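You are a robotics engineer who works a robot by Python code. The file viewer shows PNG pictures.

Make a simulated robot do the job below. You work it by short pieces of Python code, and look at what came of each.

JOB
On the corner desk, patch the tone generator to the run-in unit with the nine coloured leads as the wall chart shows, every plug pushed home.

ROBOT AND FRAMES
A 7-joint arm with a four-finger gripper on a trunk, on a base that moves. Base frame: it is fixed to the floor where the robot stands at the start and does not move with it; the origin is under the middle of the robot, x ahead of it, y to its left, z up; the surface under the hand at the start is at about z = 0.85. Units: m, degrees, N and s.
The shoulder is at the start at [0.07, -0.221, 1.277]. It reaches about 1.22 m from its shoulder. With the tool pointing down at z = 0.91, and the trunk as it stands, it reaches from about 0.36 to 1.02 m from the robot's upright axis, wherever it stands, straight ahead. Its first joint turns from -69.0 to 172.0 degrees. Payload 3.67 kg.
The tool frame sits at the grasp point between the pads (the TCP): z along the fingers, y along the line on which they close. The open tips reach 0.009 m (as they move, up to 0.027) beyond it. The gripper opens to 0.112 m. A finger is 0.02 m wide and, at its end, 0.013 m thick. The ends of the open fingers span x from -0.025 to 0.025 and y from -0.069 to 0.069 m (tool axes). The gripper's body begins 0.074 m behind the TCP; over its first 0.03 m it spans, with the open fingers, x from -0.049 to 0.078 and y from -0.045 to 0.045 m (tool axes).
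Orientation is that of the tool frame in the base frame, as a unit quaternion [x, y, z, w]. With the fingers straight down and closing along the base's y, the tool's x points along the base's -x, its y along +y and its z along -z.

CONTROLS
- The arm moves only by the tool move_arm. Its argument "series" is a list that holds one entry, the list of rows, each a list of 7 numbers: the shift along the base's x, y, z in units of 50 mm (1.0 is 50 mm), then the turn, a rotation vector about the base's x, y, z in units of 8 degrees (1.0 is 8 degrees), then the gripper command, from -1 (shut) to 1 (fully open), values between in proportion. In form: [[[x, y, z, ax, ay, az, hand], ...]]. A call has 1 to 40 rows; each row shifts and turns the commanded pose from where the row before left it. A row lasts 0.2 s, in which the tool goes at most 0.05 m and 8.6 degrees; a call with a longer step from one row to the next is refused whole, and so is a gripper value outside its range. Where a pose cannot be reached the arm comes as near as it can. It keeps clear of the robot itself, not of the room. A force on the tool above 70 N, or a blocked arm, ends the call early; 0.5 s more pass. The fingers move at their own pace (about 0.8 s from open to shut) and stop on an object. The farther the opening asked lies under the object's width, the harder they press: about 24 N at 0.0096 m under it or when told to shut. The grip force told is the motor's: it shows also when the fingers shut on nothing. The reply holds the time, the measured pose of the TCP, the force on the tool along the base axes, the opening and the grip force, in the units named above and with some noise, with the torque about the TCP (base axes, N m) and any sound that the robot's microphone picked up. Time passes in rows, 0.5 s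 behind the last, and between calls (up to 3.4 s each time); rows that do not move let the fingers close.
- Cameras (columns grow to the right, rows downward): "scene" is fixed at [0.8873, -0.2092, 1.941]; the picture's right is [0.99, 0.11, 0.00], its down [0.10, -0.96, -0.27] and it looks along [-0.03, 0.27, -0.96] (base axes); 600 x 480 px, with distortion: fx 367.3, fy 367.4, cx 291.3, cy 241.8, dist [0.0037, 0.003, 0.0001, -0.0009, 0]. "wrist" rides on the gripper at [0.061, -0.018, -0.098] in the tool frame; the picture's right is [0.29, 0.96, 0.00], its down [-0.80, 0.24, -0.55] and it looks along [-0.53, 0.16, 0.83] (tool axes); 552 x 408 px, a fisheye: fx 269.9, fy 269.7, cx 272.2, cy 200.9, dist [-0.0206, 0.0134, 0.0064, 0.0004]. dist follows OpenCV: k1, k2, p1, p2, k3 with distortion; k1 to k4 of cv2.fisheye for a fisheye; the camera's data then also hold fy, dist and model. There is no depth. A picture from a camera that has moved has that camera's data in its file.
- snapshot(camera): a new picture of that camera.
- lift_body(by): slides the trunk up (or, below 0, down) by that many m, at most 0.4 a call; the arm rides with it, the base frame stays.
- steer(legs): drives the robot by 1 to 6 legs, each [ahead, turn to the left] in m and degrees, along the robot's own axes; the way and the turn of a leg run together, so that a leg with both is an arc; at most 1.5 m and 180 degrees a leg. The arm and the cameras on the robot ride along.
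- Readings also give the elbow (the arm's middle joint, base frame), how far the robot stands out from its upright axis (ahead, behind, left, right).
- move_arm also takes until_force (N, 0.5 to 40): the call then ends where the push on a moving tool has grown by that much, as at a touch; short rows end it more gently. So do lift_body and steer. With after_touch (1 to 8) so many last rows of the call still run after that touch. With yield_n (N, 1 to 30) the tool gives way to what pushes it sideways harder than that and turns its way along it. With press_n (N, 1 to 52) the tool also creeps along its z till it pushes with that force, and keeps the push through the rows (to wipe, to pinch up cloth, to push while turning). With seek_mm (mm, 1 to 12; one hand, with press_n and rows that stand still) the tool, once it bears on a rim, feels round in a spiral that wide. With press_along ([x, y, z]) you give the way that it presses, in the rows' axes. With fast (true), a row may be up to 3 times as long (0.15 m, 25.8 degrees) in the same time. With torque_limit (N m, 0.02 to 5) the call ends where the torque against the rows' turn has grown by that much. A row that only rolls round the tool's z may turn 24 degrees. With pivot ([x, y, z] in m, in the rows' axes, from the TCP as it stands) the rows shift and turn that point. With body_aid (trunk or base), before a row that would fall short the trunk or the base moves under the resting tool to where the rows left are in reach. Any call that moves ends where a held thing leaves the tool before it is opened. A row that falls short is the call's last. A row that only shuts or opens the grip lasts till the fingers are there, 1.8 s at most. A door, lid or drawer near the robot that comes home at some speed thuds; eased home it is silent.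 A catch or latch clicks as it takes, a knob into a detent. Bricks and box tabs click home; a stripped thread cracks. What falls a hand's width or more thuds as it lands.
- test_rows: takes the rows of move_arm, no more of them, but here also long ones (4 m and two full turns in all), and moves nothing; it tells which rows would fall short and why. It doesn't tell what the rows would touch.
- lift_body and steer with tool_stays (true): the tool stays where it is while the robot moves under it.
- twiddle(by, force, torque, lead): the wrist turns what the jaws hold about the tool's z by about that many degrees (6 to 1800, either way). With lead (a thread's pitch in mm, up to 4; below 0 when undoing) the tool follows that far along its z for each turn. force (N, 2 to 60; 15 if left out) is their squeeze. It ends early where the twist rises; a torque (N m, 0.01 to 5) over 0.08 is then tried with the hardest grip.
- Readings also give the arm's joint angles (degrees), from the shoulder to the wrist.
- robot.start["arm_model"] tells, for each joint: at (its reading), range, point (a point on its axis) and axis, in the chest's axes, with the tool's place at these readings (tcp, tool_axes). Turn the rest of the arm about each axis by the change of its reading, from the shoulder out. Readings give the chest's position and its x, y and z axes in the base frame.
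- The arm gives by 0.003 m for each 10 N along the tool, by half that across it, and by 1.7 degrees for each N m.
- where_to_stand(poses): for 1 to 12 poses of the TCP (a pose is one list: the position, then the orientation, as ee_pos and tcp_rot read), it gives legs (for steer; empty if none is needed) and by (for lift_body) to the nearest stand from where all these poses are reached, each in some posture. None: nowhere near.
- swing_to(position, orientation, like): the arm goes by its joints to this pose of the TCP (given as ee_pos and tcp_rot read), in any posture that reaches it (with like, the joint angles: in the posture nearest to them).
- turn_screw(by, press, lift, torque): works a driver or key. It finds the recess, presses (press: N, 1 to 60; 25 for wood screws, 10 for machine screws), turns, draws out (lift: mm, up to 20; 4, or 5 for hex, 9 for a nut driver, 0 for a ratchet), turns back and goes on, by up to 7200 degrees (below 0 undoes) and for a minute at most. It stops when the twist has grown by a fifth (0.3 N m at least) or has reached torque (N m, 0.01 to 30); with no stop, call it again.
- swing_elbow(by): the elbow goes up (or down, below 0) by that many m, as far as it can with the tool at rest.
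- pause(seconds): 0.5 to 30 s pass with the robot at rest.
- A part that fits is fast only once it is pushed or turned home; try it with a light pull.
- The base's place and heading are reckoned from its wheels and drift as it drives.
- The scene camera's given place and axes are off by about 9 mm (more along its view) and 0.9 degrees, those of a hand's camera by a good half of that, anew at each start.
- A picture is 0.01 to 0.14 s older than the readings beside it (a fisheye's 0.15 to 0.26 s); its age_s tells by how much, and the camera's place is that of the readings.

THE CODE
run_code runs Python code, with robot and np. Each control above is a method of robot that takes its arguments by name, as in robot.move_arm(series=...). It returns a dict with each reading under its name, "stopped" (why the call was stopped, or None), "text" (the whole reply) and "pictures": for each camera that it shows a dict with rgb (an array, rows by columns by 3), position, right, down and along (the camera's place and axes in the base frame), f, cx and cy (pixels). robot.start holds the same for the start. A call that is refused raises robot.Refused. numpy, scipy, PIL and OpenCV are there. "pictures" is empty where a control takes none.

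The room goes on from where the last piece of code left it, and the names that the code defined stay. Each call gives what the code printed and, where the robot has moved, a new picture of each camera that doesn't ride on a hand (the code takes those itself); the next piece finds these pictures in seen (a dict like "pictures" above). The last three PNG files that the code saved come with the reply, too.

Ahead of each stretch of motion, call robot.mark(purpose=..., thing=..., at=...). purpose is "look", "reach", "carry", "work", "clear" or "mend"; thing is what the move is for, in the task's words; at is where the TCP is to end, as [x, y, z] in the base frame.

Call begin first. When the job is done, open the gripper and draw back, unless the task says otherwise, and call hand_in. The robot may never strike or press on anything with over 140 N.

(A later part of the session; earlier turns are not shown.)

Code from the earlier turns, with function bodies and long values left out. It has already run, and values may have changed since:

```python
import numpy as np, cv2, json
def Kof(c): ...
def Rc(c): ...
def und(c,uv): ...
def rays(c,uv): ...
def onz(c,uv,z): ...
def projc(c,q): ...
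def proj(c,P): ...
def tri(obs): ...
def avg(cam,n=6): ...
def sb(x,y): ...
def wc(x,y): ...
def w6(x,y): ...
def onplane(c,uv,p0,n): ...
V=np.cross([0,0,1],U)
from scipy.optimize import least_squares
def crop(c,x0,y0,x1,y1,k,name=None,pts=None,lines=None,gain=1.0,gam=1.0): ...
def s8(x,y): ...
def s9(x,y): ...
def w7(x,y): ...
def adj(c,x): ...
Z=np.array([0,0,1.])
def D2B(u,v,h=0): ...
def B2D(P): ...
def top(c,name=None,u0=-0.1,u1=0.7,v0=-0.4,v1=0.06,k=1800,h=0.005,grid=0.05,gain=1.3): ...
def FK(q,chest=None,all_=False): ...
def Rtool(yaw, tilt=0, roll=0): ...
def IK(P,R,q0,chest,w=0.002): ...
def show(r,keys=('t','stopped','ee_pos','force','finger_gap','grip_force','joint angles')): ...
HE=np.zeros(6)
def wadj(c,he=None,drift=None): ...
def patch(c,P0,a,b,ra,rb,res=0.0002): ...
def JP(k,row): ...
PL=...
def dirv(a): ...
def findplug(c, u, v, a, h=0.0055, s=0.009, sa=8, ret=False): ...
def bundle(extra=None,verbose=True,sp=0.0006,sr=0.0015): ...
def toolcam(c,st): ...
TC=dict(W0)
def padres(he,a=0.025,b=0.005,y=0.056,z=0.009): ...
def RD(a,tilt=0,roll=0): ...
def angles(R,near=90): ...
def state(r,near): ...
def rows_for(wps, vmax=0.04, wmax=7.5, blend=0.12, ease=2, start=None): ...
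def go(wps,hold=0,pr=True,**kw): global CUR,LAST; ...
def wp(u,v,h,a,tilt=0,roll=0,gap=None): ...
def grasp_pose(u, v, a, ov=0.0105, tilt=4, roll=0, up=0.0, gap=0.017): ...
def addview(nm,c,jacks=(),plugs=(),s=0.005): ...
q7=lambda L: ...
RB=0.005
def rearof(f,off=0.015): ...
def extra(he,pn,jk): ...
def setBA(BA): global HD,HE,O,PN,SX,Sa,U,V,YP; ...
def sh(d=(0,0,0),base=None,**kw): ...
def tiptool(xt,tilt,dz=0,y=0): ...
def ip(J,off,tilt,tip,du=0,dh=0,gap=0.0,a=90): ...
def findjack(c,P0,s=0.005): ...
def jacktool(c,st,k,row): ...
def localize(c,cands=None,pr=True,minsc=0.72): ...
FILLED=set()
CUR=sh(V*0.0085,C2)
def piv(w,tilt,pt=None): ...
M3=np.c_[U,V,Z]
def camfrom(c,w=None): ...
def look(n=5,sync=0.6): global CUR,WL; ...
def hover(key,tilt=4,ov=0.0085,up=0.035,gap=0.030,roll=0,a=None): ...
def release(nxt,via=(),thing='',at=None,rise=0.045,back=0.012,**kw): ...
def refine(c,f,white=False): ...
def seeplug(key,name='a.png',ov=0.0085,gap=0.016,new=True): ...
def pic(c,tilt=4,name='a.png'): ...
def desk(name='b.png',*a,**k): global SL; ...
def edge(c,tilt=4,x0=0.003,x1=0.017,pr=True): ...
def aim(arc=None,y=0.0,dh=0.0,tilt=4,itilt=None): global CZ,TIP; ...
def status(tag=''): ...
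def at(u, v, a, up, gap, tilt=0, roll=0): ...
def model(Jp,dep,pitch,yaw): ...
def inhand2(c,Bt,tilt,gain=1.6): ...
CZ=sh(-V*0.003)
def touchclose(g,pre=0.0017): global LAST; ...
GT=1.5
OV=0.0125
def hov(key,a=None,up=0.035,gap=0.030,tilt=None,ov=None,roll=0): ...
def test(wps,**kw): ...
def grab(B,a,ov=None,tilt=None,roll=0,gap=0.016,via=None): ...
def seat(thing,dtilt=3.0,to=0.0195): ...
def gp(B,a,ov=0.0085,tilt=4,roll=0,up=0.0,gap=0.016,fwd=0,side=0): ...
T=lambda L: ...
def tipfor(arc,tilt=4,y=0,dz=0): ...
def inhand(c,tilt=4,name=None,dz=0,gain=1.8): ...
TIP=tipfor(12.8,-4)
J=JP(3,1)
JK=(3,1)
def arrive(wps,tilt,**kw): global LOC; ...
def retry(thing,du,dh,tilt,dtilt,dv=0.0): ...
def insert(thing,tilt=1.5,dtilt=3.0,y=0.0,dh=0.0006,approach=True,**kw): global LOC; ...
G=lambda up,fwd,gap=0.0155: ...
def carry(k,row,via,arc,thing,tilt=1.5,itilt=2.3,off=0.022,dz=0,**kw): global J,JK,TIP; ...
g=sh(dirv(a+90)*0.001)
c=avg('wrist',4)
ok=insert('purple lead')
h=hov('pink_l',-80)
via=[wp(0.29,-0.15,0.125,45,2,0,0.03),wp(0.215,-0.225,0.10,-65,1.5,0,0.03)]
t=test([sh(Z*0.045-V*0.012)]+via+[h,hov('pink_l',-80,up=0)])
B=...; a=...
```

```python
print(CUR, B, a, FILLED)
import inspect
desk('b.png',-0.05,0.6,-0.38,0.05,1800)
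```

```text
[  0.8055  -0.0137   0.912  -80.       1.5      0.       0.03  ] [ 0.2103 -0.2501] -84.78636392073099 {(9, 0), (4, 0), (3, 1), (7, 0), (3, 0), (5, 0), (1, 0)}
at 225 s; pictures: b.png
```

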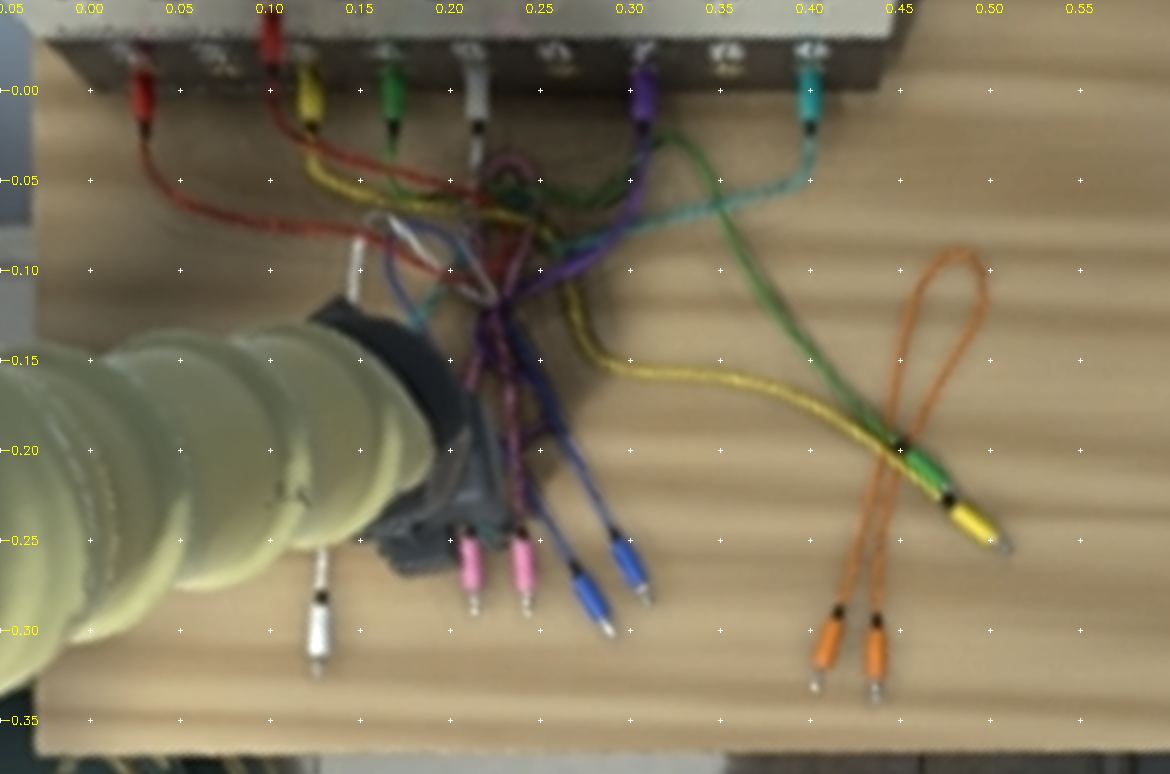

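```python
print(test([gp(B,a,OV,GT,0,0.004,0.016),wp(0.22,-0.22,0.11,-60,1.5),wp(0.29,-0.17,0.14,20,2),wp(0.35,-0.115,0.10,85,2.3)]))
robot.mark(purpose='reach',thing='pink lead',at=gp(B,a,OV,GT)[:3].tolist())
ok=grab(B,a);print(ok)
```

```text
every row is in reach
touch dz 1.0 F [-1.3, -0.3, 1.0]
gap 0.0097 24.1 F [-0.39, -0.5, 2.73] z 0.8781
True
at 228 s; pictures: scene, c.png
```

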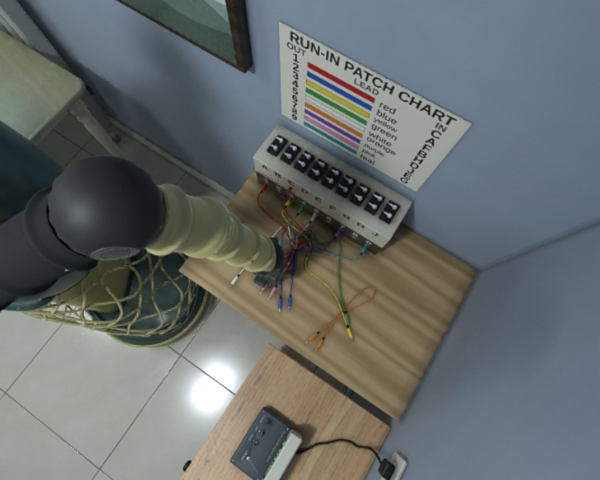

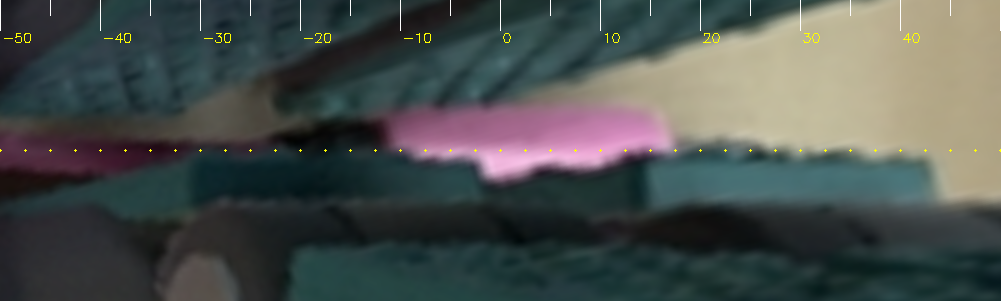

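```python
r=carry(8,0,[wp(0.22,-0.22,0.11,-60,1.5),wp(0.29,-0.17,0.14,20,2),wp(0.35,-0.115,0.10,85,2.3)],17.4,'pink lead')
```

```text
t 234.1 stop None uvh [ 0.355  -0.0766  0.0621] err [ 0.   1.3  1.4 -0.3  0.1 -0.4] F [-0.2 -0.1  0.6] T [ 0.    0.04 -0.02] gap 0.0102 24.2 q [106   7  46  80 -62 -52  -6] {'mean force': [-0.02, -0.11, -0.06], "joints allow a turn about the tool's z of": [220.0, -170.0]}
jacks [(8, 0, 0.74)] res [-0.  0.] x [-0.0001  0.0002 -0.0001 -0.0001 -0.0001  0.    ]
offset uvh [-1.4925 21.7064 -0.7592] [89.7  2.3 -0.5]
at 234 s; pictures: scene, a.png
```

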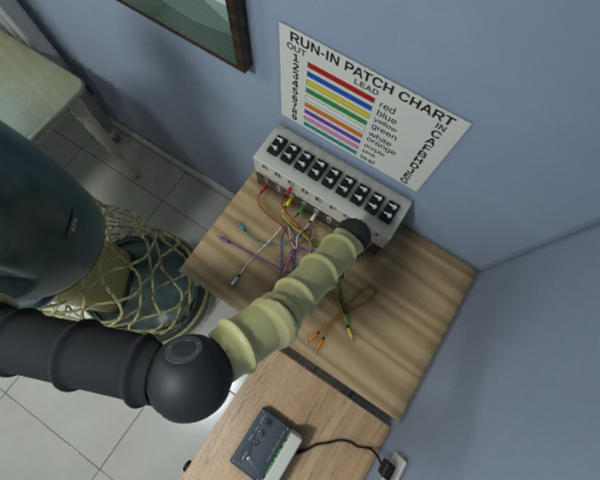

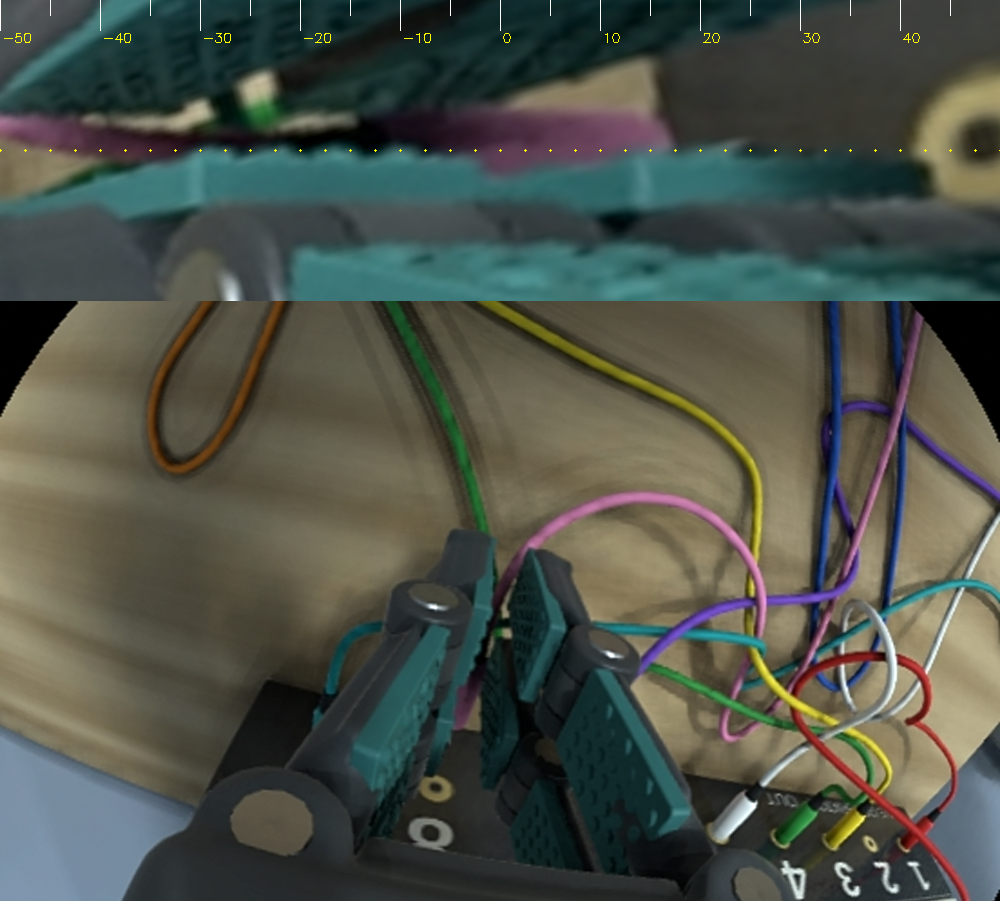

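```python
aim(17.3,y=-0.0003,tilt=1.5,dh=0.0005);ok=insert('pink lead');print(ok)
```

```text
Traceback (most recent call last):
  File "code93", line 1, in <module>
    aim(17.3,y=-0.0003,tilt=1.5,dh=0.0005);ok=insert('pink lead');print(ok)
                                              ~~~~~~^^^^^^^^^^^^^
  File "code84", line 7, in insert
    c=avg('wrist',5);Pt,Rt,obs,cb=localize(c,pr=False)
                                  ~~~~~~~~^^^^^^^^^^^^
  File "code25", line 14, in localize
    s=least_squares(f,np.zeros(6),x_scale=.001,loss='soft_l1');cb=wadj(c,HE+s.x);cc=wadj(TC)
  File "code25", line 13, in <lambda>
    f=lambda x:np.r_[((proj(wadj(c,HE+x),Pj)-uv)/0.3).ravel(),x[:3]/0.0012,x[3:]/0.002]
                       ~~~~~~~~~~~~~~~~~~~~~^~~
ValueError: operands could not be broadcast together with shapes (0,2) (0,)
at 236 s; pictures: scene
```

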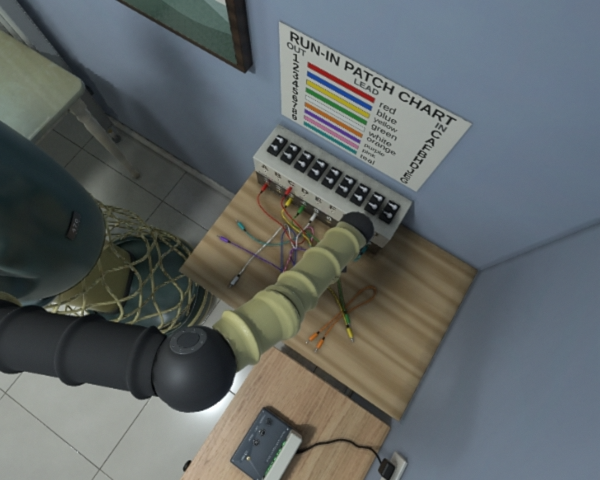

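```python
c=avg('wrist',5);pic(c,1.5)
print(CUR,CZ,(CUR[:3]-CZ[:3])@M3)
```

```text
[ 1.0176  0.0775  0.9109 90.1508  2.3     0.      0.    ] [ 1.0197  0.0815  0.9109 90.1508  2.3     0.      0.    ] [-0.     -0.0045  0.    ]
at 236 s; pictures: a.png
```

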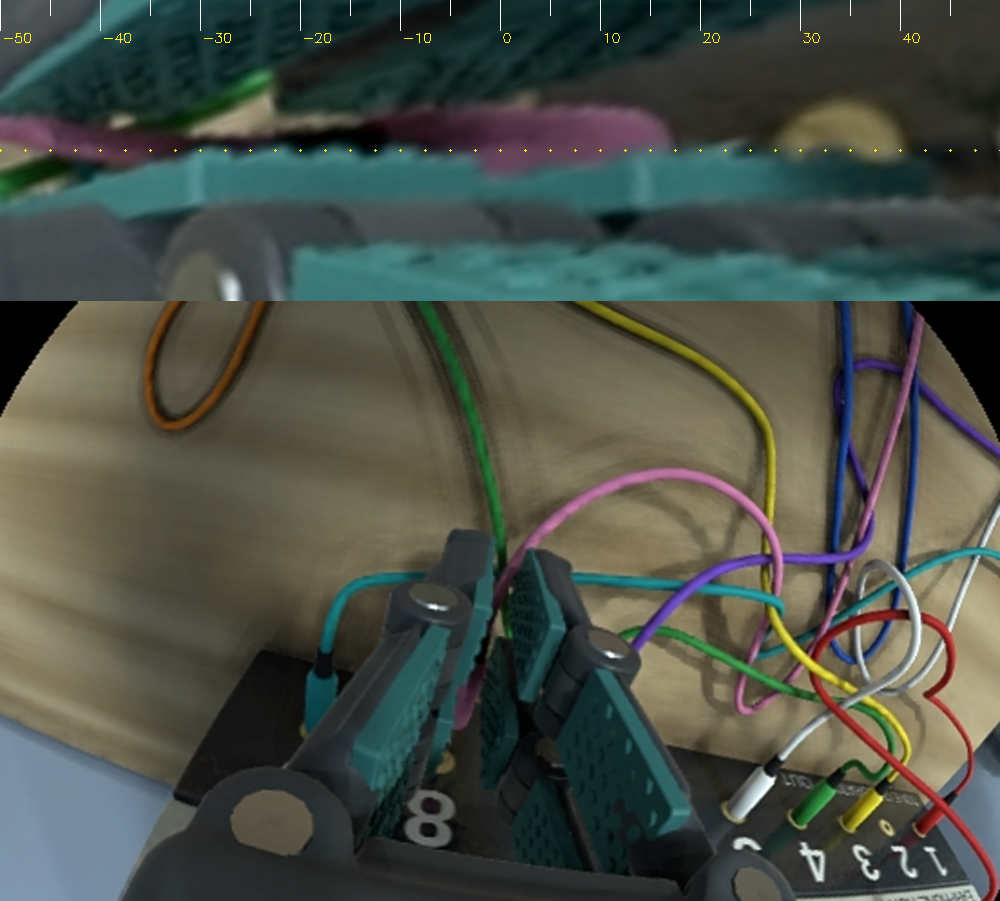

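```python
def localize(c,cands=None,pr=True,minsc=0.72):
    ca=wadj(c);obs=[]
    for row in(0,1):
        for k in range(1,10):
            if cands is not None and (k,row) not in cands: continue
            if (k,row) in FILLED: continue
            uv=proj(ca,JP(k,row))[0]
            if not(12<uv[0]<540 and 12<uv[1]<335) or np.linalg.norm(JP(k,row)-ca['position'])>0.33: continue
            uv,sc,P,im=findjack(ca,JP(k,row),0.006)
            if sc>minsc: obs.append((k,row,uv,sc))
    x=np.zeros(6);res=np.zeros(0)
    if obs:
        Pj=np.array([JP(k,row) for k,row,_,_ in obs]);uv=np.array([o[2] for o in obs])
        f=lambda x:np.r_[((proj(wadj(c,HE+x),Pj)-uv)/0.3).ravel(),x[:3]/0.0012,x[3:]/0.002]
        s=least_squares(f,np.zeros(6),x_scale=.001,loss='soft_l1');x=s.x;res=s.fun[:-6]*0.3
    cb=wadj(c,HE+x);cc=wadj(TC)
    Rt=Rc(cb)@Rc(cc).T;Pt=cb['position']-Rt@cc['position']
    if pr:print('jacks',[(k,row,round(float(sc),2)) for k,row,_,sc in obs],'res',res.round(1),'x',x.round(4))
    return Pt,Rt,obs,cb
c,d=status('before')
ok=insert('pink lead',approach=False);print(ok)
```

```text
before tip-jack [-1.2 -3.1 -0. ] 0
in 6mm F [ 0.6 -2.3  0.7] 0.0096
push F [  0.5 -13.2   1.6] T [2.3  0.25 0.38] heard snap gap 0.0096
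pushed tip-jack [-0.2 17.3  2.4] 0
pull F [4.3 6.6 1.6] heard None
pulled tip-jack [-1.2 17.5  2. ] 1
True
at 240 s; pictures: scene, b.png
```

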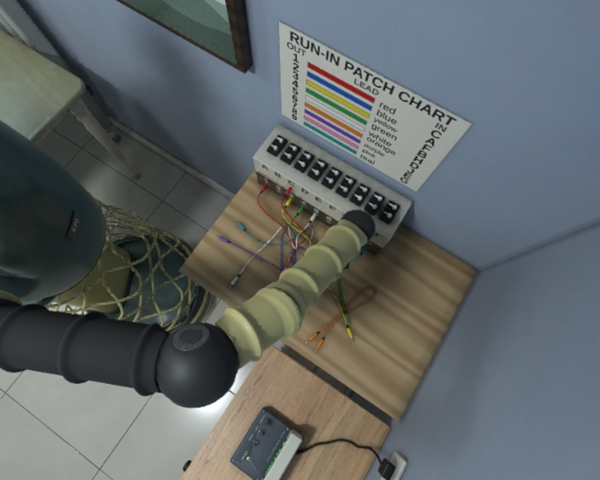

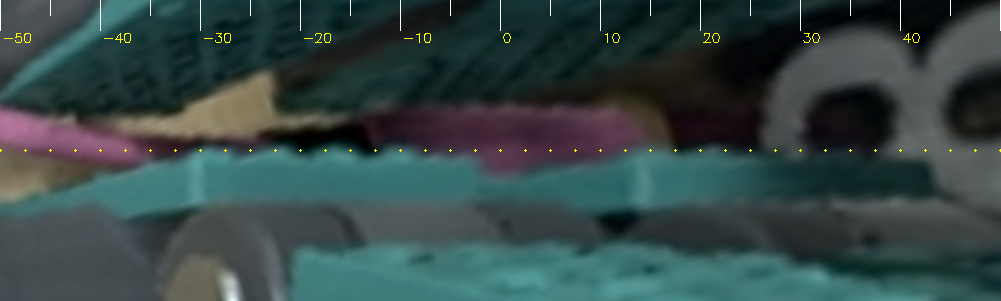

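```python
desk('a.png',-0.05,0.6,-0.38,0.05,1800)
c=camfrom(look());top(c,'b.png',0.05,0.55,-0.36,0.0,2200,RB,True)
print(PL)
```

```text
{'teal_n': (0.062, -0.097, 196.0), 'teal_f': (np.float64(0.07285819066746205), np.float64(-0.1232632070047882), np.float64(193.9526984657977)), 'purple_n': (np.float64(0.022625277542722342), np.float64(-0.18482755518410904), np.float64(189.26330287513417)), 'purple_f': (np.float64(0.023368515251006045), np.float64(-0.21522794171198173), np.float64(184.76717414098397)), 'white_l': (np.float64(0.12336265146014276), np.float64(-0.30023812705860436), np.float64(266.1353583198569)), 'white_r': (np.float64(0.15279279370734603), np.float64(-0.3018534850204822), np.float64(264.2065423074606)), 'pink_l': (np.float64(0.21196818406222695), np.float64(-0.26421981097136044), -80.0), 'pink_r': (np.float64(0.24095723727801163), np.float64(-0.2644891792904826), np.float64(275.826636316025)), 'blue_l': (np.float64(0.2777476488342356), np.float64(-0.2812943506952604), np.float64(299.8489589016904)), 'blue_r': (np.float64(0.2980788789842434), np.float64(-0.26197369200527454), np.float64(298.97197336537846)), 'orange_l': (np.float64(0.4099696897827892), np.float64(-0.30716798956952446), np.float64(253.32521737977928)), 'orange_r': (np.float64(0.4363120804694989), np.float64(-0.31269491479937084), np.float64(268.17381575851)), 'green_l': (0.372, -0.29, -76.5), 'green_r': (0.459, -0.2135, -61.0), 'yellow_l': (np.float64(0.5385705993028024), np.float64(-0.11670574194366179), np.float64(123.11405935806523)), 'yellow_r': (np.float64(0.562725537661319), np.float64(-0.10054706042639475), np.float64(123.14562001410793)), 'red_n': (np.float64(0.4370431889112452), np.float64(-0.026477979061843727), np.float64(42.68236759157539)), 'red_f': (np.float64(0.4554627627637774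), np.float64(-0.04829566865230184), np.float64(41.57165872541013)), 'red': (np.float64(0.38413272688835953), np.float64(-0.029491065431743117), np.float64(21.732679760291475))}
at 240 s; pictures: a.png, b.png
```

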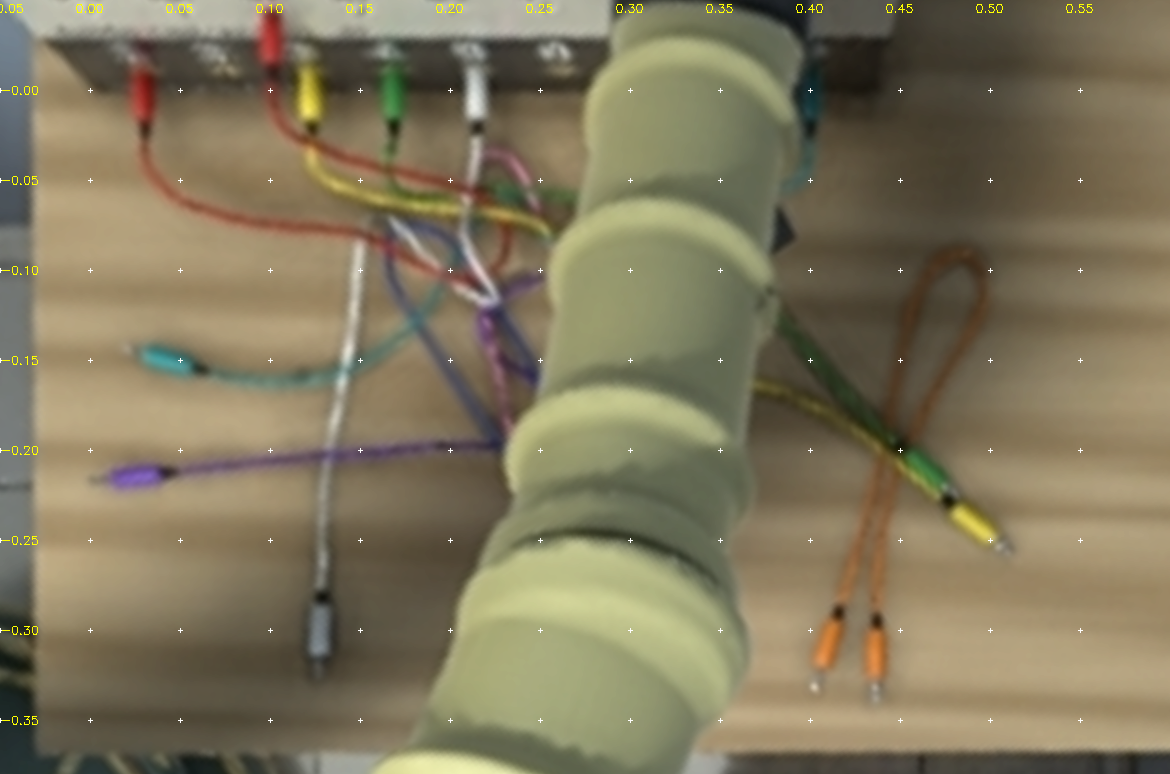

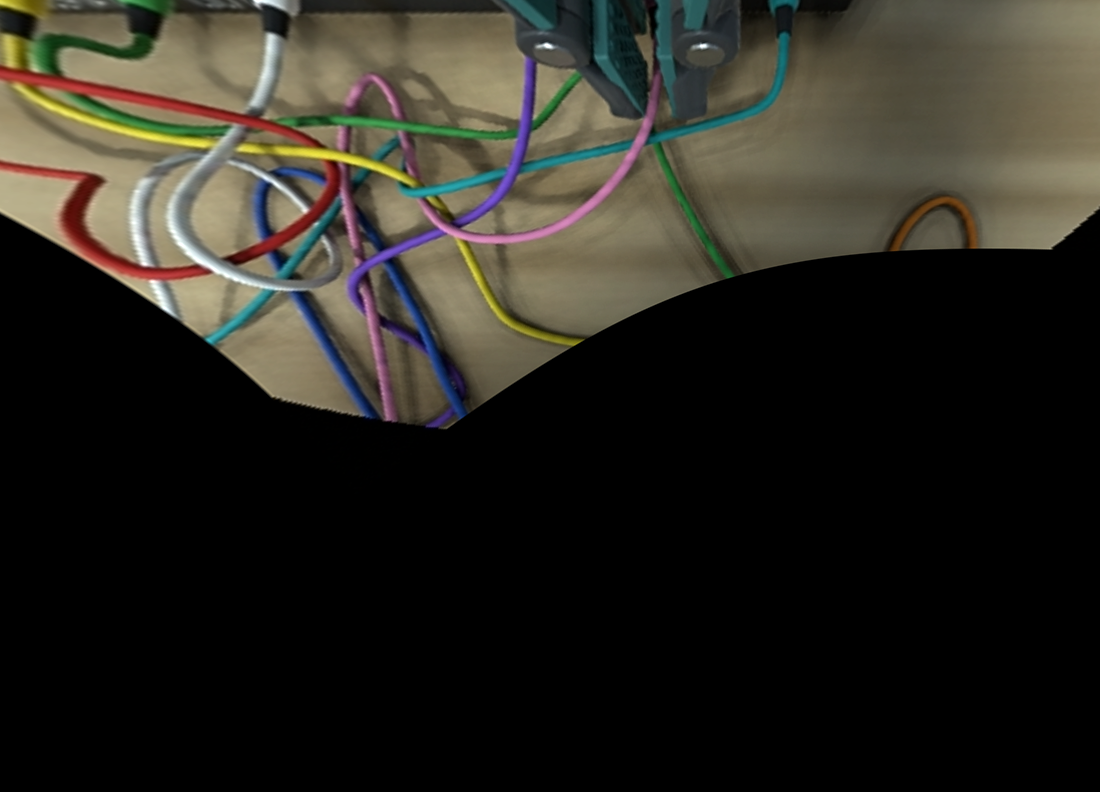

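```python
for k in('orange_l','orange_r'):
    f=findplug(SL,*PL[k]);print(k,f);PL[k]=tuple(float(x) for x in f[:3])
for aa,via in((PL['orange_r'][2]-360,[wp(0.38,-0.14,0.15,60,1.5,0,0.02),wp(0.42,-0.24,0.12,-40,1.5,0,0.02)]),(PL['orange_r'][2],[wp(0.38,-0.14,0.15,120,1.5,0,0.02),wp(0.42,-0.24,0.12,220,1.5,0,0.02)])):
    print(aa,test([sh(Z*0.045-V*0.012)]+via+[hov('orange_r',a=aa)]))
```

```text
orange_l (np.float64(0.4099286336661574), np.float64(-0.3072862652303023), np.float64(253.36011111163185), np.float64(0.6984286453204916))
orange_r (np.float64(0.4363169146666189), np.float64(-0.3126896831490947), np.float64(268.57456695767974), np.float64(0.6884357676675281))
-91.42543304232026 every row is in reach
268.57456695767974 would fall short: row 25, 26, 27 (row 25: joint 7 at its end (1 is at the shoulder); short by 0.011 m and 7.0 degrees; another posture of the arm reaches the last pose; with body_aid the robot looks for a place from which the rows are in reach)
at 240 s; pictures: scene
```

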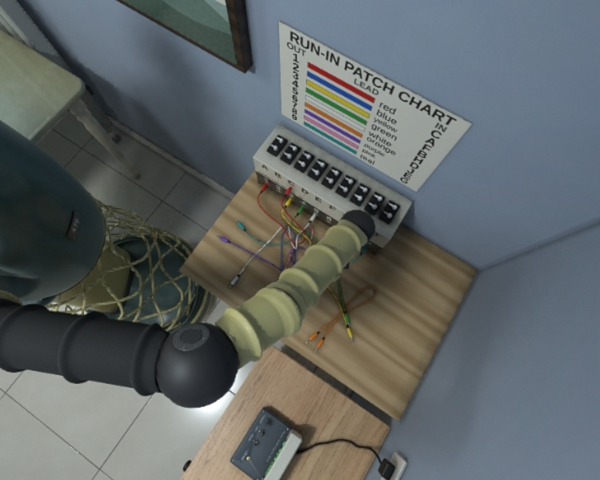

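```python
h=hov('orange_r',a=PL['orange_r'][2]-360)
r=release(h,[wp(0.38,-0.14,0.15,60,1.5,0,0.02),wp(0.42,-0.24,0.12,-40,1.5,0,0.025)],('pink lead','orange lead'),rise=0.045,back=0.012,vmax=0.04,hold=2)
B,a=seeplug('orange_r',ov=OV)
c=camfrom(WL);top(c,'b.png',0.35,0.56,-0.36,-0.15,4500,RB,True)
```

```text
t 247.1 stop None uvh [ 0.4366 -0.2867  0.0622] err [-0.3 -0.4 -0.1 -0.5  0.  -0.1] F [ 0.6 -0.7  0.2] T [-0.03 -0.    0.  ] gap 0.0298 0.1 q [122   2   9  90 -18 -34 137] {'mean force': [-0.23, 0.04, 0.13], "joints allow a turn about the tool's z of": [70.0, -340.0]}
orange_r B [ 0.4369 -0.2979] a -90.3 sleeve 10.4 expected [ 0.4366 -0.2994] 268.6
at 247 s; pictures: scene, a.png, b.png
```

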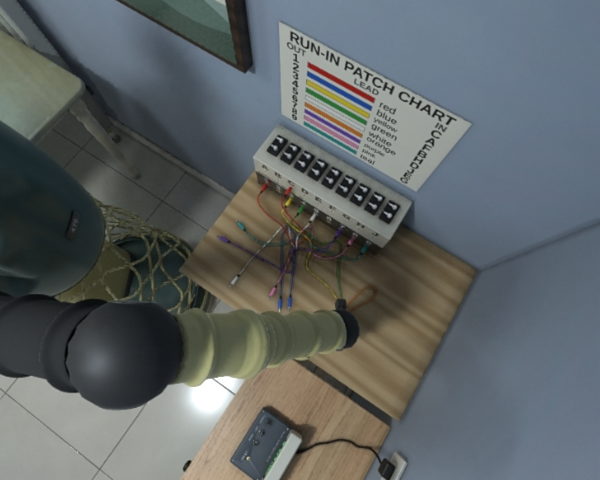

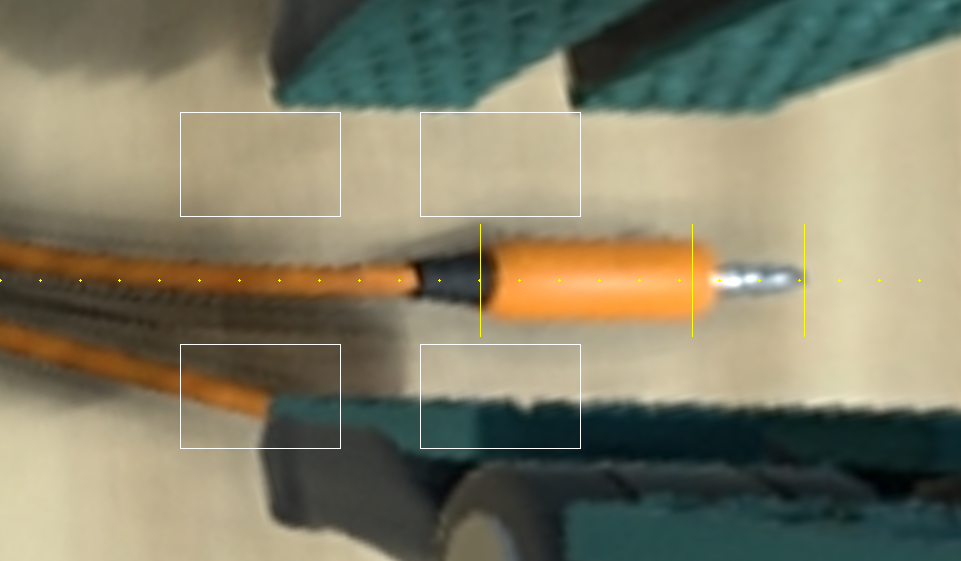

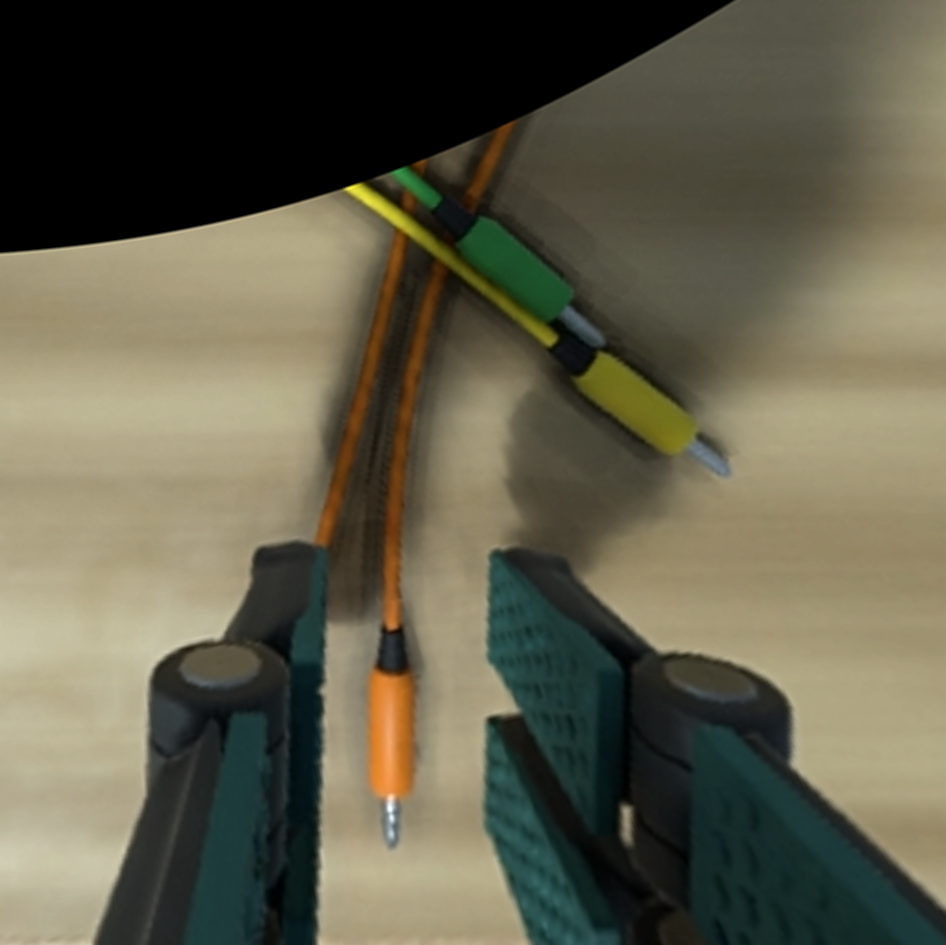

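```python
B=B+dirv(a)@M3[:,:2]*0.0005
robot.mark(purpose='reach',thing='orange lead',at=gp(B,a,OV,GT)[:3].tolist())
G=lambda up,fwd,side=0.001,gap=0.015:gp(B,a,OV,GT,0,up,gap,fwd=fwd,side=side)
r=go([G(0.018,0.044),G(0.0032,0.046)],vmax=0.014,ease=1,until_force=4)
if not r['stopped']:
    r=go([G(0.003,0.0,0.0)],vmax=0.007,ease=1,hold=2)
    c=camfrom(look());top(c,'b.png',0.35,0.56,-0.36,-0.15,4500,RB,True);inhand(WL,1.5,name='c.png',gain=1.3)
```

```text
t 250.0 stop None uvh [ 0.4389 -0.3324  0.0307] err [ 1.2 -1.1  0.2 -0.4  0.  -0.4] F [ 1.  -0.4  0.1] T [ 0.   -0.01  0.01] gap 0.015 0.1 q [120   5   7  93 -20 -30 135] {"joints allow a turn about the tool's z of": [90.0, -340.0]}
t 252.0 stop None uvh [ 0.4393 -0.2879  0.0307] err [ 2.3 -2.6  0.4 -0.4  0.  -0.4] F [ 0.1  0.6 -0.9] T [-0.   -0.01  0.03] gap 0.015 0.1 q [119   2   9  89 -19 -32 137] {'mean force': [0.51, 0.31, -0.14], "joints allow a turn about the tool's z of": [80.0, -340.0]}
at 252 s; pictures: scene, b.png, c.png
```

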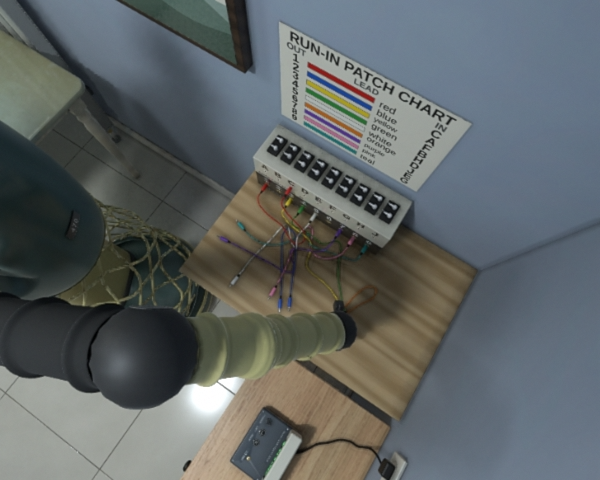

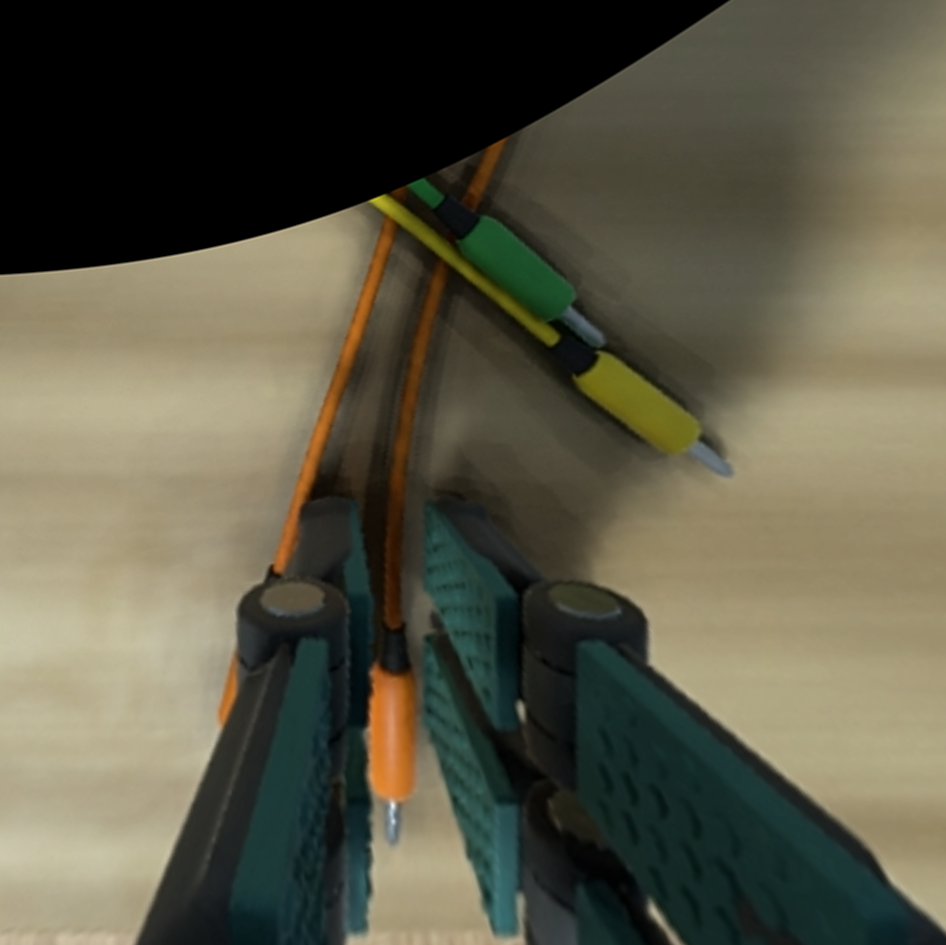

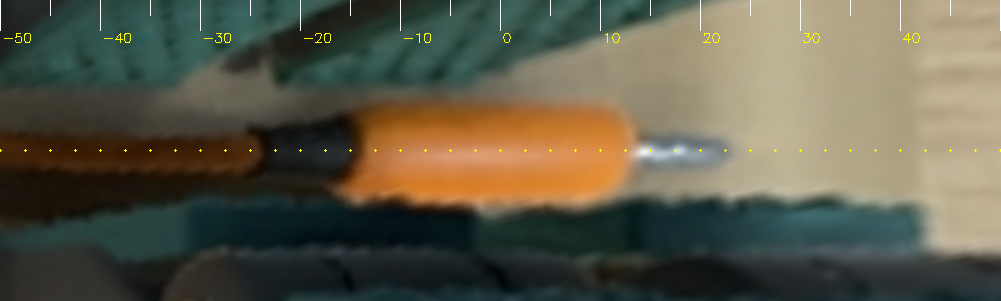

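```python
r=go([G(0.0028,0.0,0.0)],vmax=0.004,ease=0,pr=False)
ok=touchclose(G(0,0,0));c=avg('wrist',4);inhand(c,1.5,name='c.png',gain=1.3);print(ok)
via=[wp(0.47,-0.28,0.085,-65,1.5),wp(0.54,-0.23,0.10,0,1.5),wp(0.52,-0.15,0.12,60,2),wp(0.38,-0.13,0.14,88,2),wp(0.27,-0.115,0.12,90,2.3)]
print(test([sh(Z*0.028)]+via))
```

```text
touch dz 0.5 F [0.0, -0.4, 0.2]
gap 0.0101 24.0 F [-0.97, -0.45, 4.29] z 0.8772
True
every row is in reach
at 255 s; pictures: scene, c.png
```

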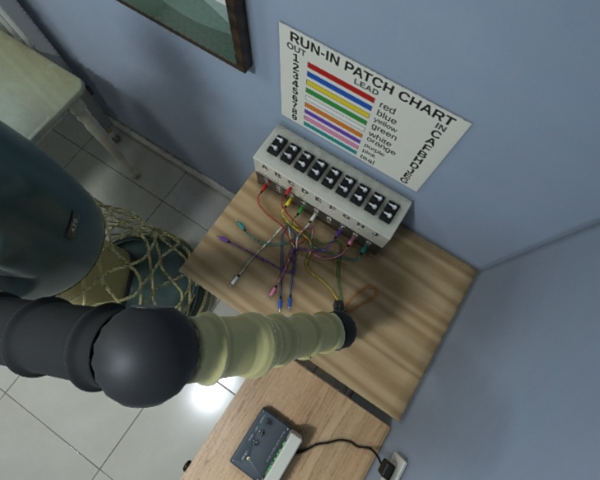

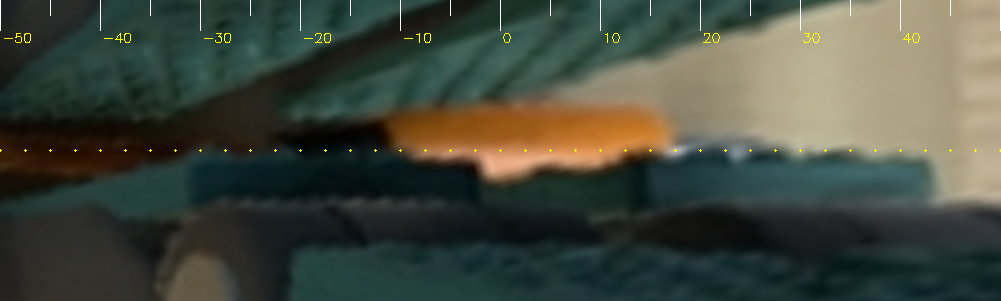

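```python
via=[wp(0.485,-0.285,0.075,-62,1.5),wp(0.555,-0.235,0.085,0,1.5),wp(0.535,-0.15,0.11,60,2),wp(0.38,-0.125,0.14,88,2),wp(0.268,-0.095,0.125,90,2.3)]
r=carry(6,0,via,17.2,'orange lead')
desk('b.png',-0.05,0.65,-0.38,0.05,1700)
```

```text
t 262.2 stop None uvh [ 0.2652 -0.0787  0.0587] err [ 0.2 -1.  -2.  -0.3  0.2 -0.2] F [ 0.6  0.1 -0.3] T [ 0.03 -0.05  0.01] gap 0.0096 23.8 q [111   4  43  90 -62 -46   4] {'mean force': [0.01, 0.17, -0.39], "joints allow a turn about the tool's z of": [200.0, -180.0]}
jacks [(2, 0, 0.78), (6, 0, 0.81)] res [-0.   0.1  0.  -0.1] x [ 0.0003 -0.0003  0.0003  0.      0.0003  0.0008]
offset uvh [-0.5981 22.3862  0.6604] [89.8  2.6 -0.1]
at 262 s; pictures: scene, a.png, b.png
```

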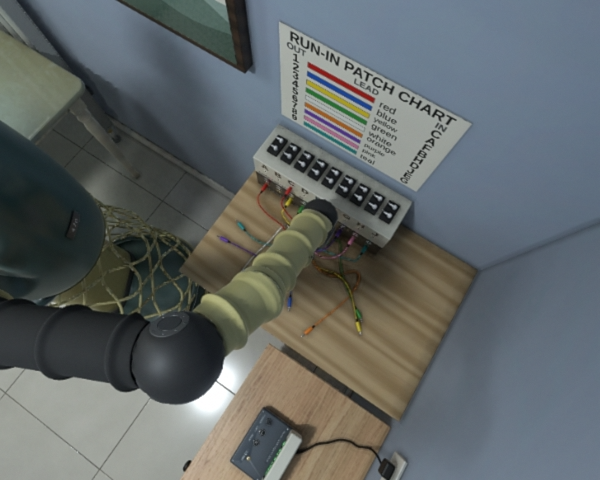

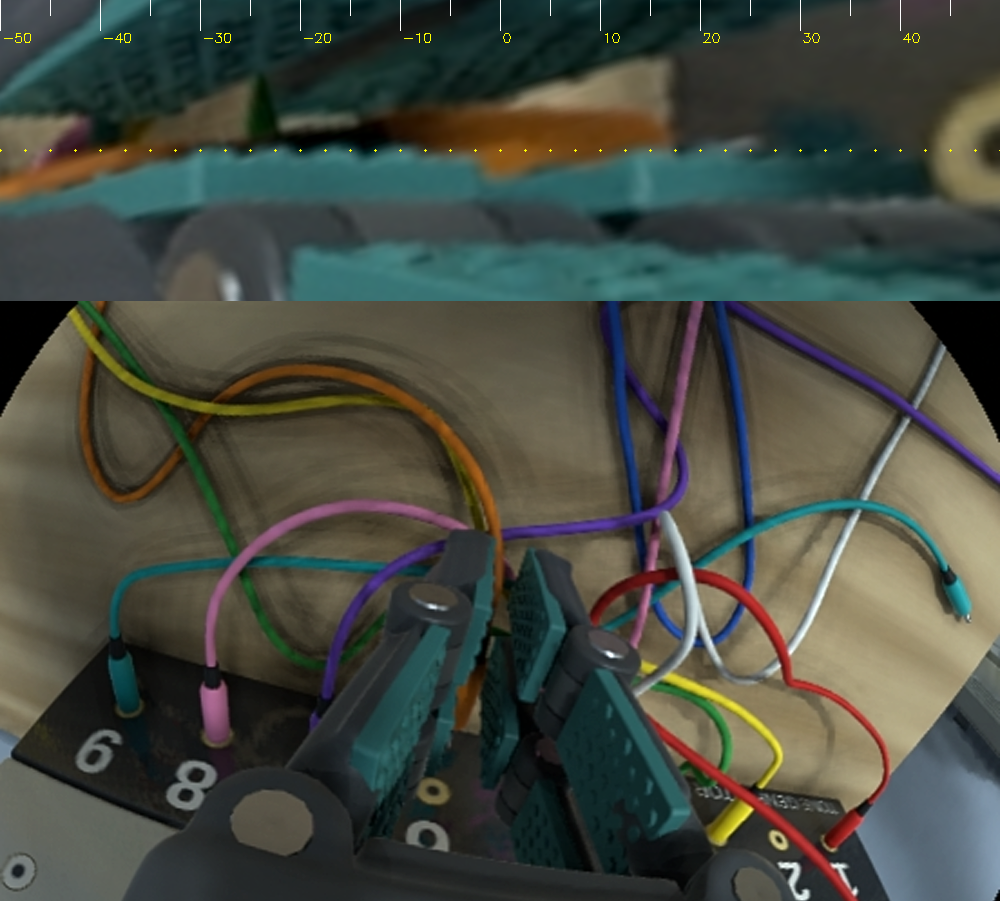

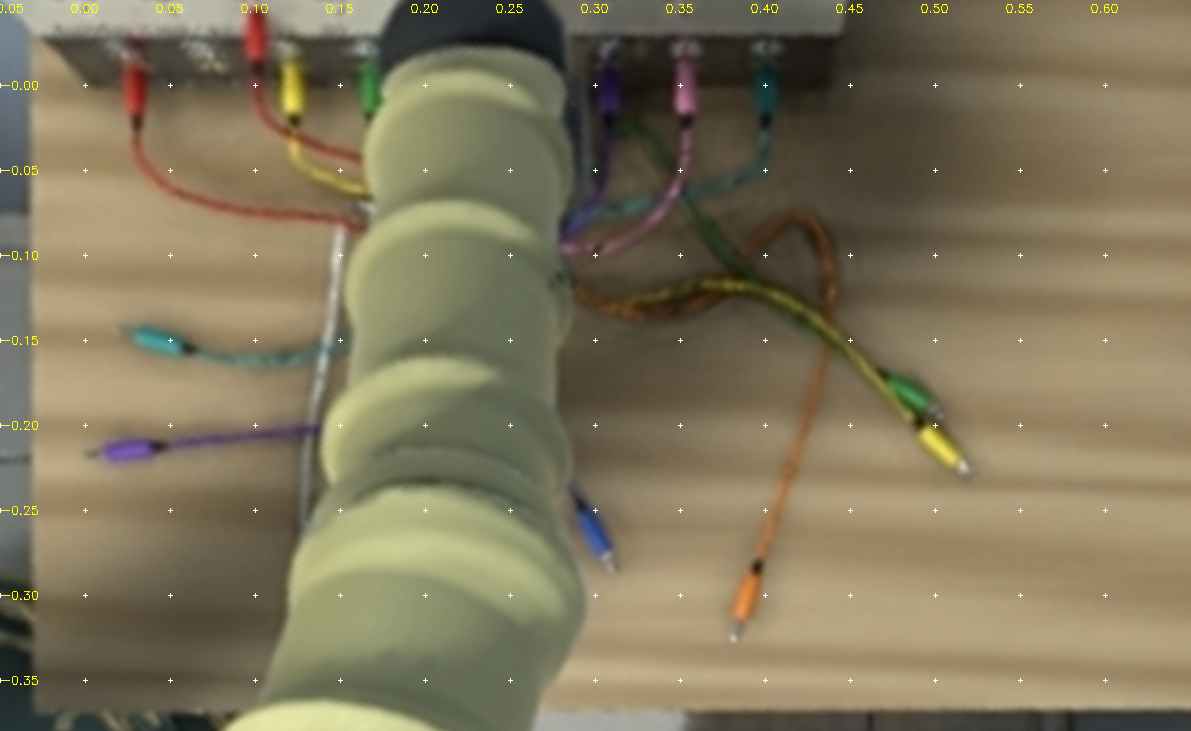

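```python
aim(17.2,y=-0.0002,tilt=1.5,dh=0.0005);ok=insert('orange lead');print(ok)
```

```text
second look [ 0.2  4.7 -0.4] 2
in 6mm F [-1.2 -2.3  1.1] 0.0096
push F [  1.4 -13.3  -0.6] T [1.77 0.19 0.36] heard snap gap 0.0096
pushed tip-jack [ 0.  14.8  1.2] 2
pull F [ 1.6  6.3 -0.7] heard None
pulled tip-jack [ 0.  15.9  2.5] 2
True
at 269 s; pictures: scene, c.png, b.png
```

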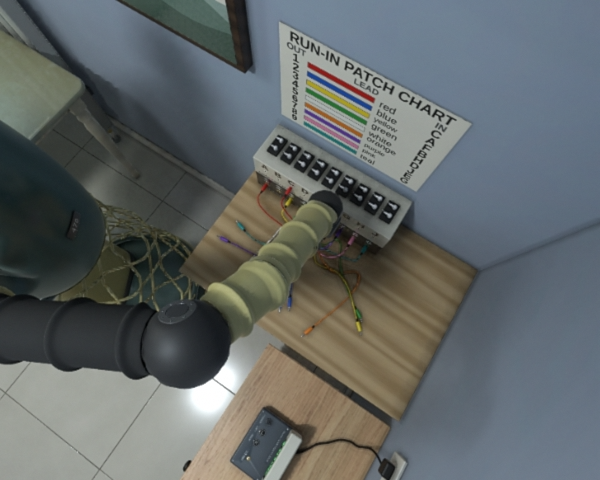

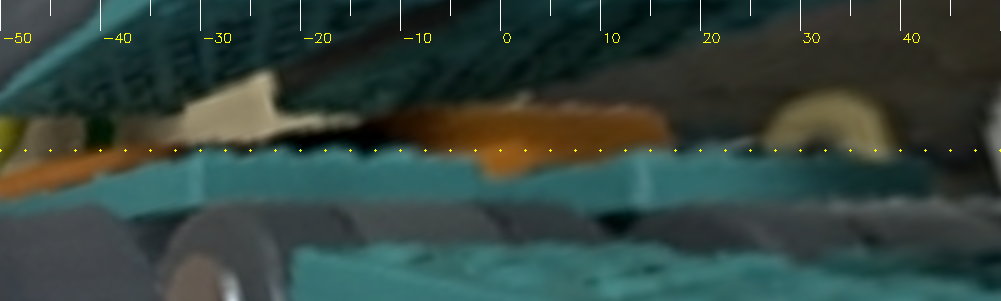

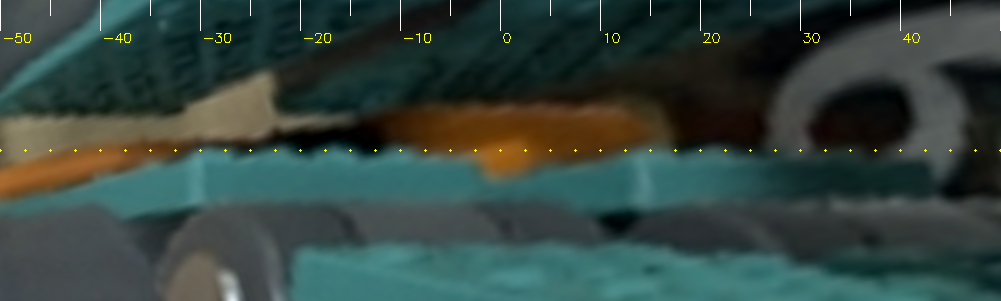

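```python
h=hov('pink_r',a=PL['pink_r'][2]-360,tilt=-1,ov=0.0145)
via=[wp(0.275,-0.14,0.155,60,1.5,0,0.02),wp(0.25,-0.225,0.12,-40,0,0,0.025)]
print(test([sh(Z*0.05-V*0.012)]+via+[h]))
r=release(h,via,('orange lead','pink lead'),rise=0.05,back=0.012,vmax=0.04,hold=2)
B,a=seeplug('pink_r',ov=0.0145)
c=camfrom(WL);top(c,'b.png',0.15,0.36,-0.33,-0.12,4500,RB,True)
```

```text
every row is in reach
t 275.1 stop None uvh [ 0.239  -0.2417  0.0623] err [ 0.5 -0.5  0.2 -0.3 -0.  -0.1] F [ 1.3 -0.5 -0.6] T [ 0.01 -0.03  0.01] gap 0.0305 0.0 q [130 -11  13 111  -8 -18 136] {'mean force': [-0.27, -0.02, -0.5], "joints allow a turn about the tool's z of": [60.0, -360.0]}
pink_r B [ 0.2395 -0.2509] a -85.2 sleeve 10.4 expected [ 0.2396 -0.2513] 275.8
at 275 s; pictures: scene, a.png, b.png
```

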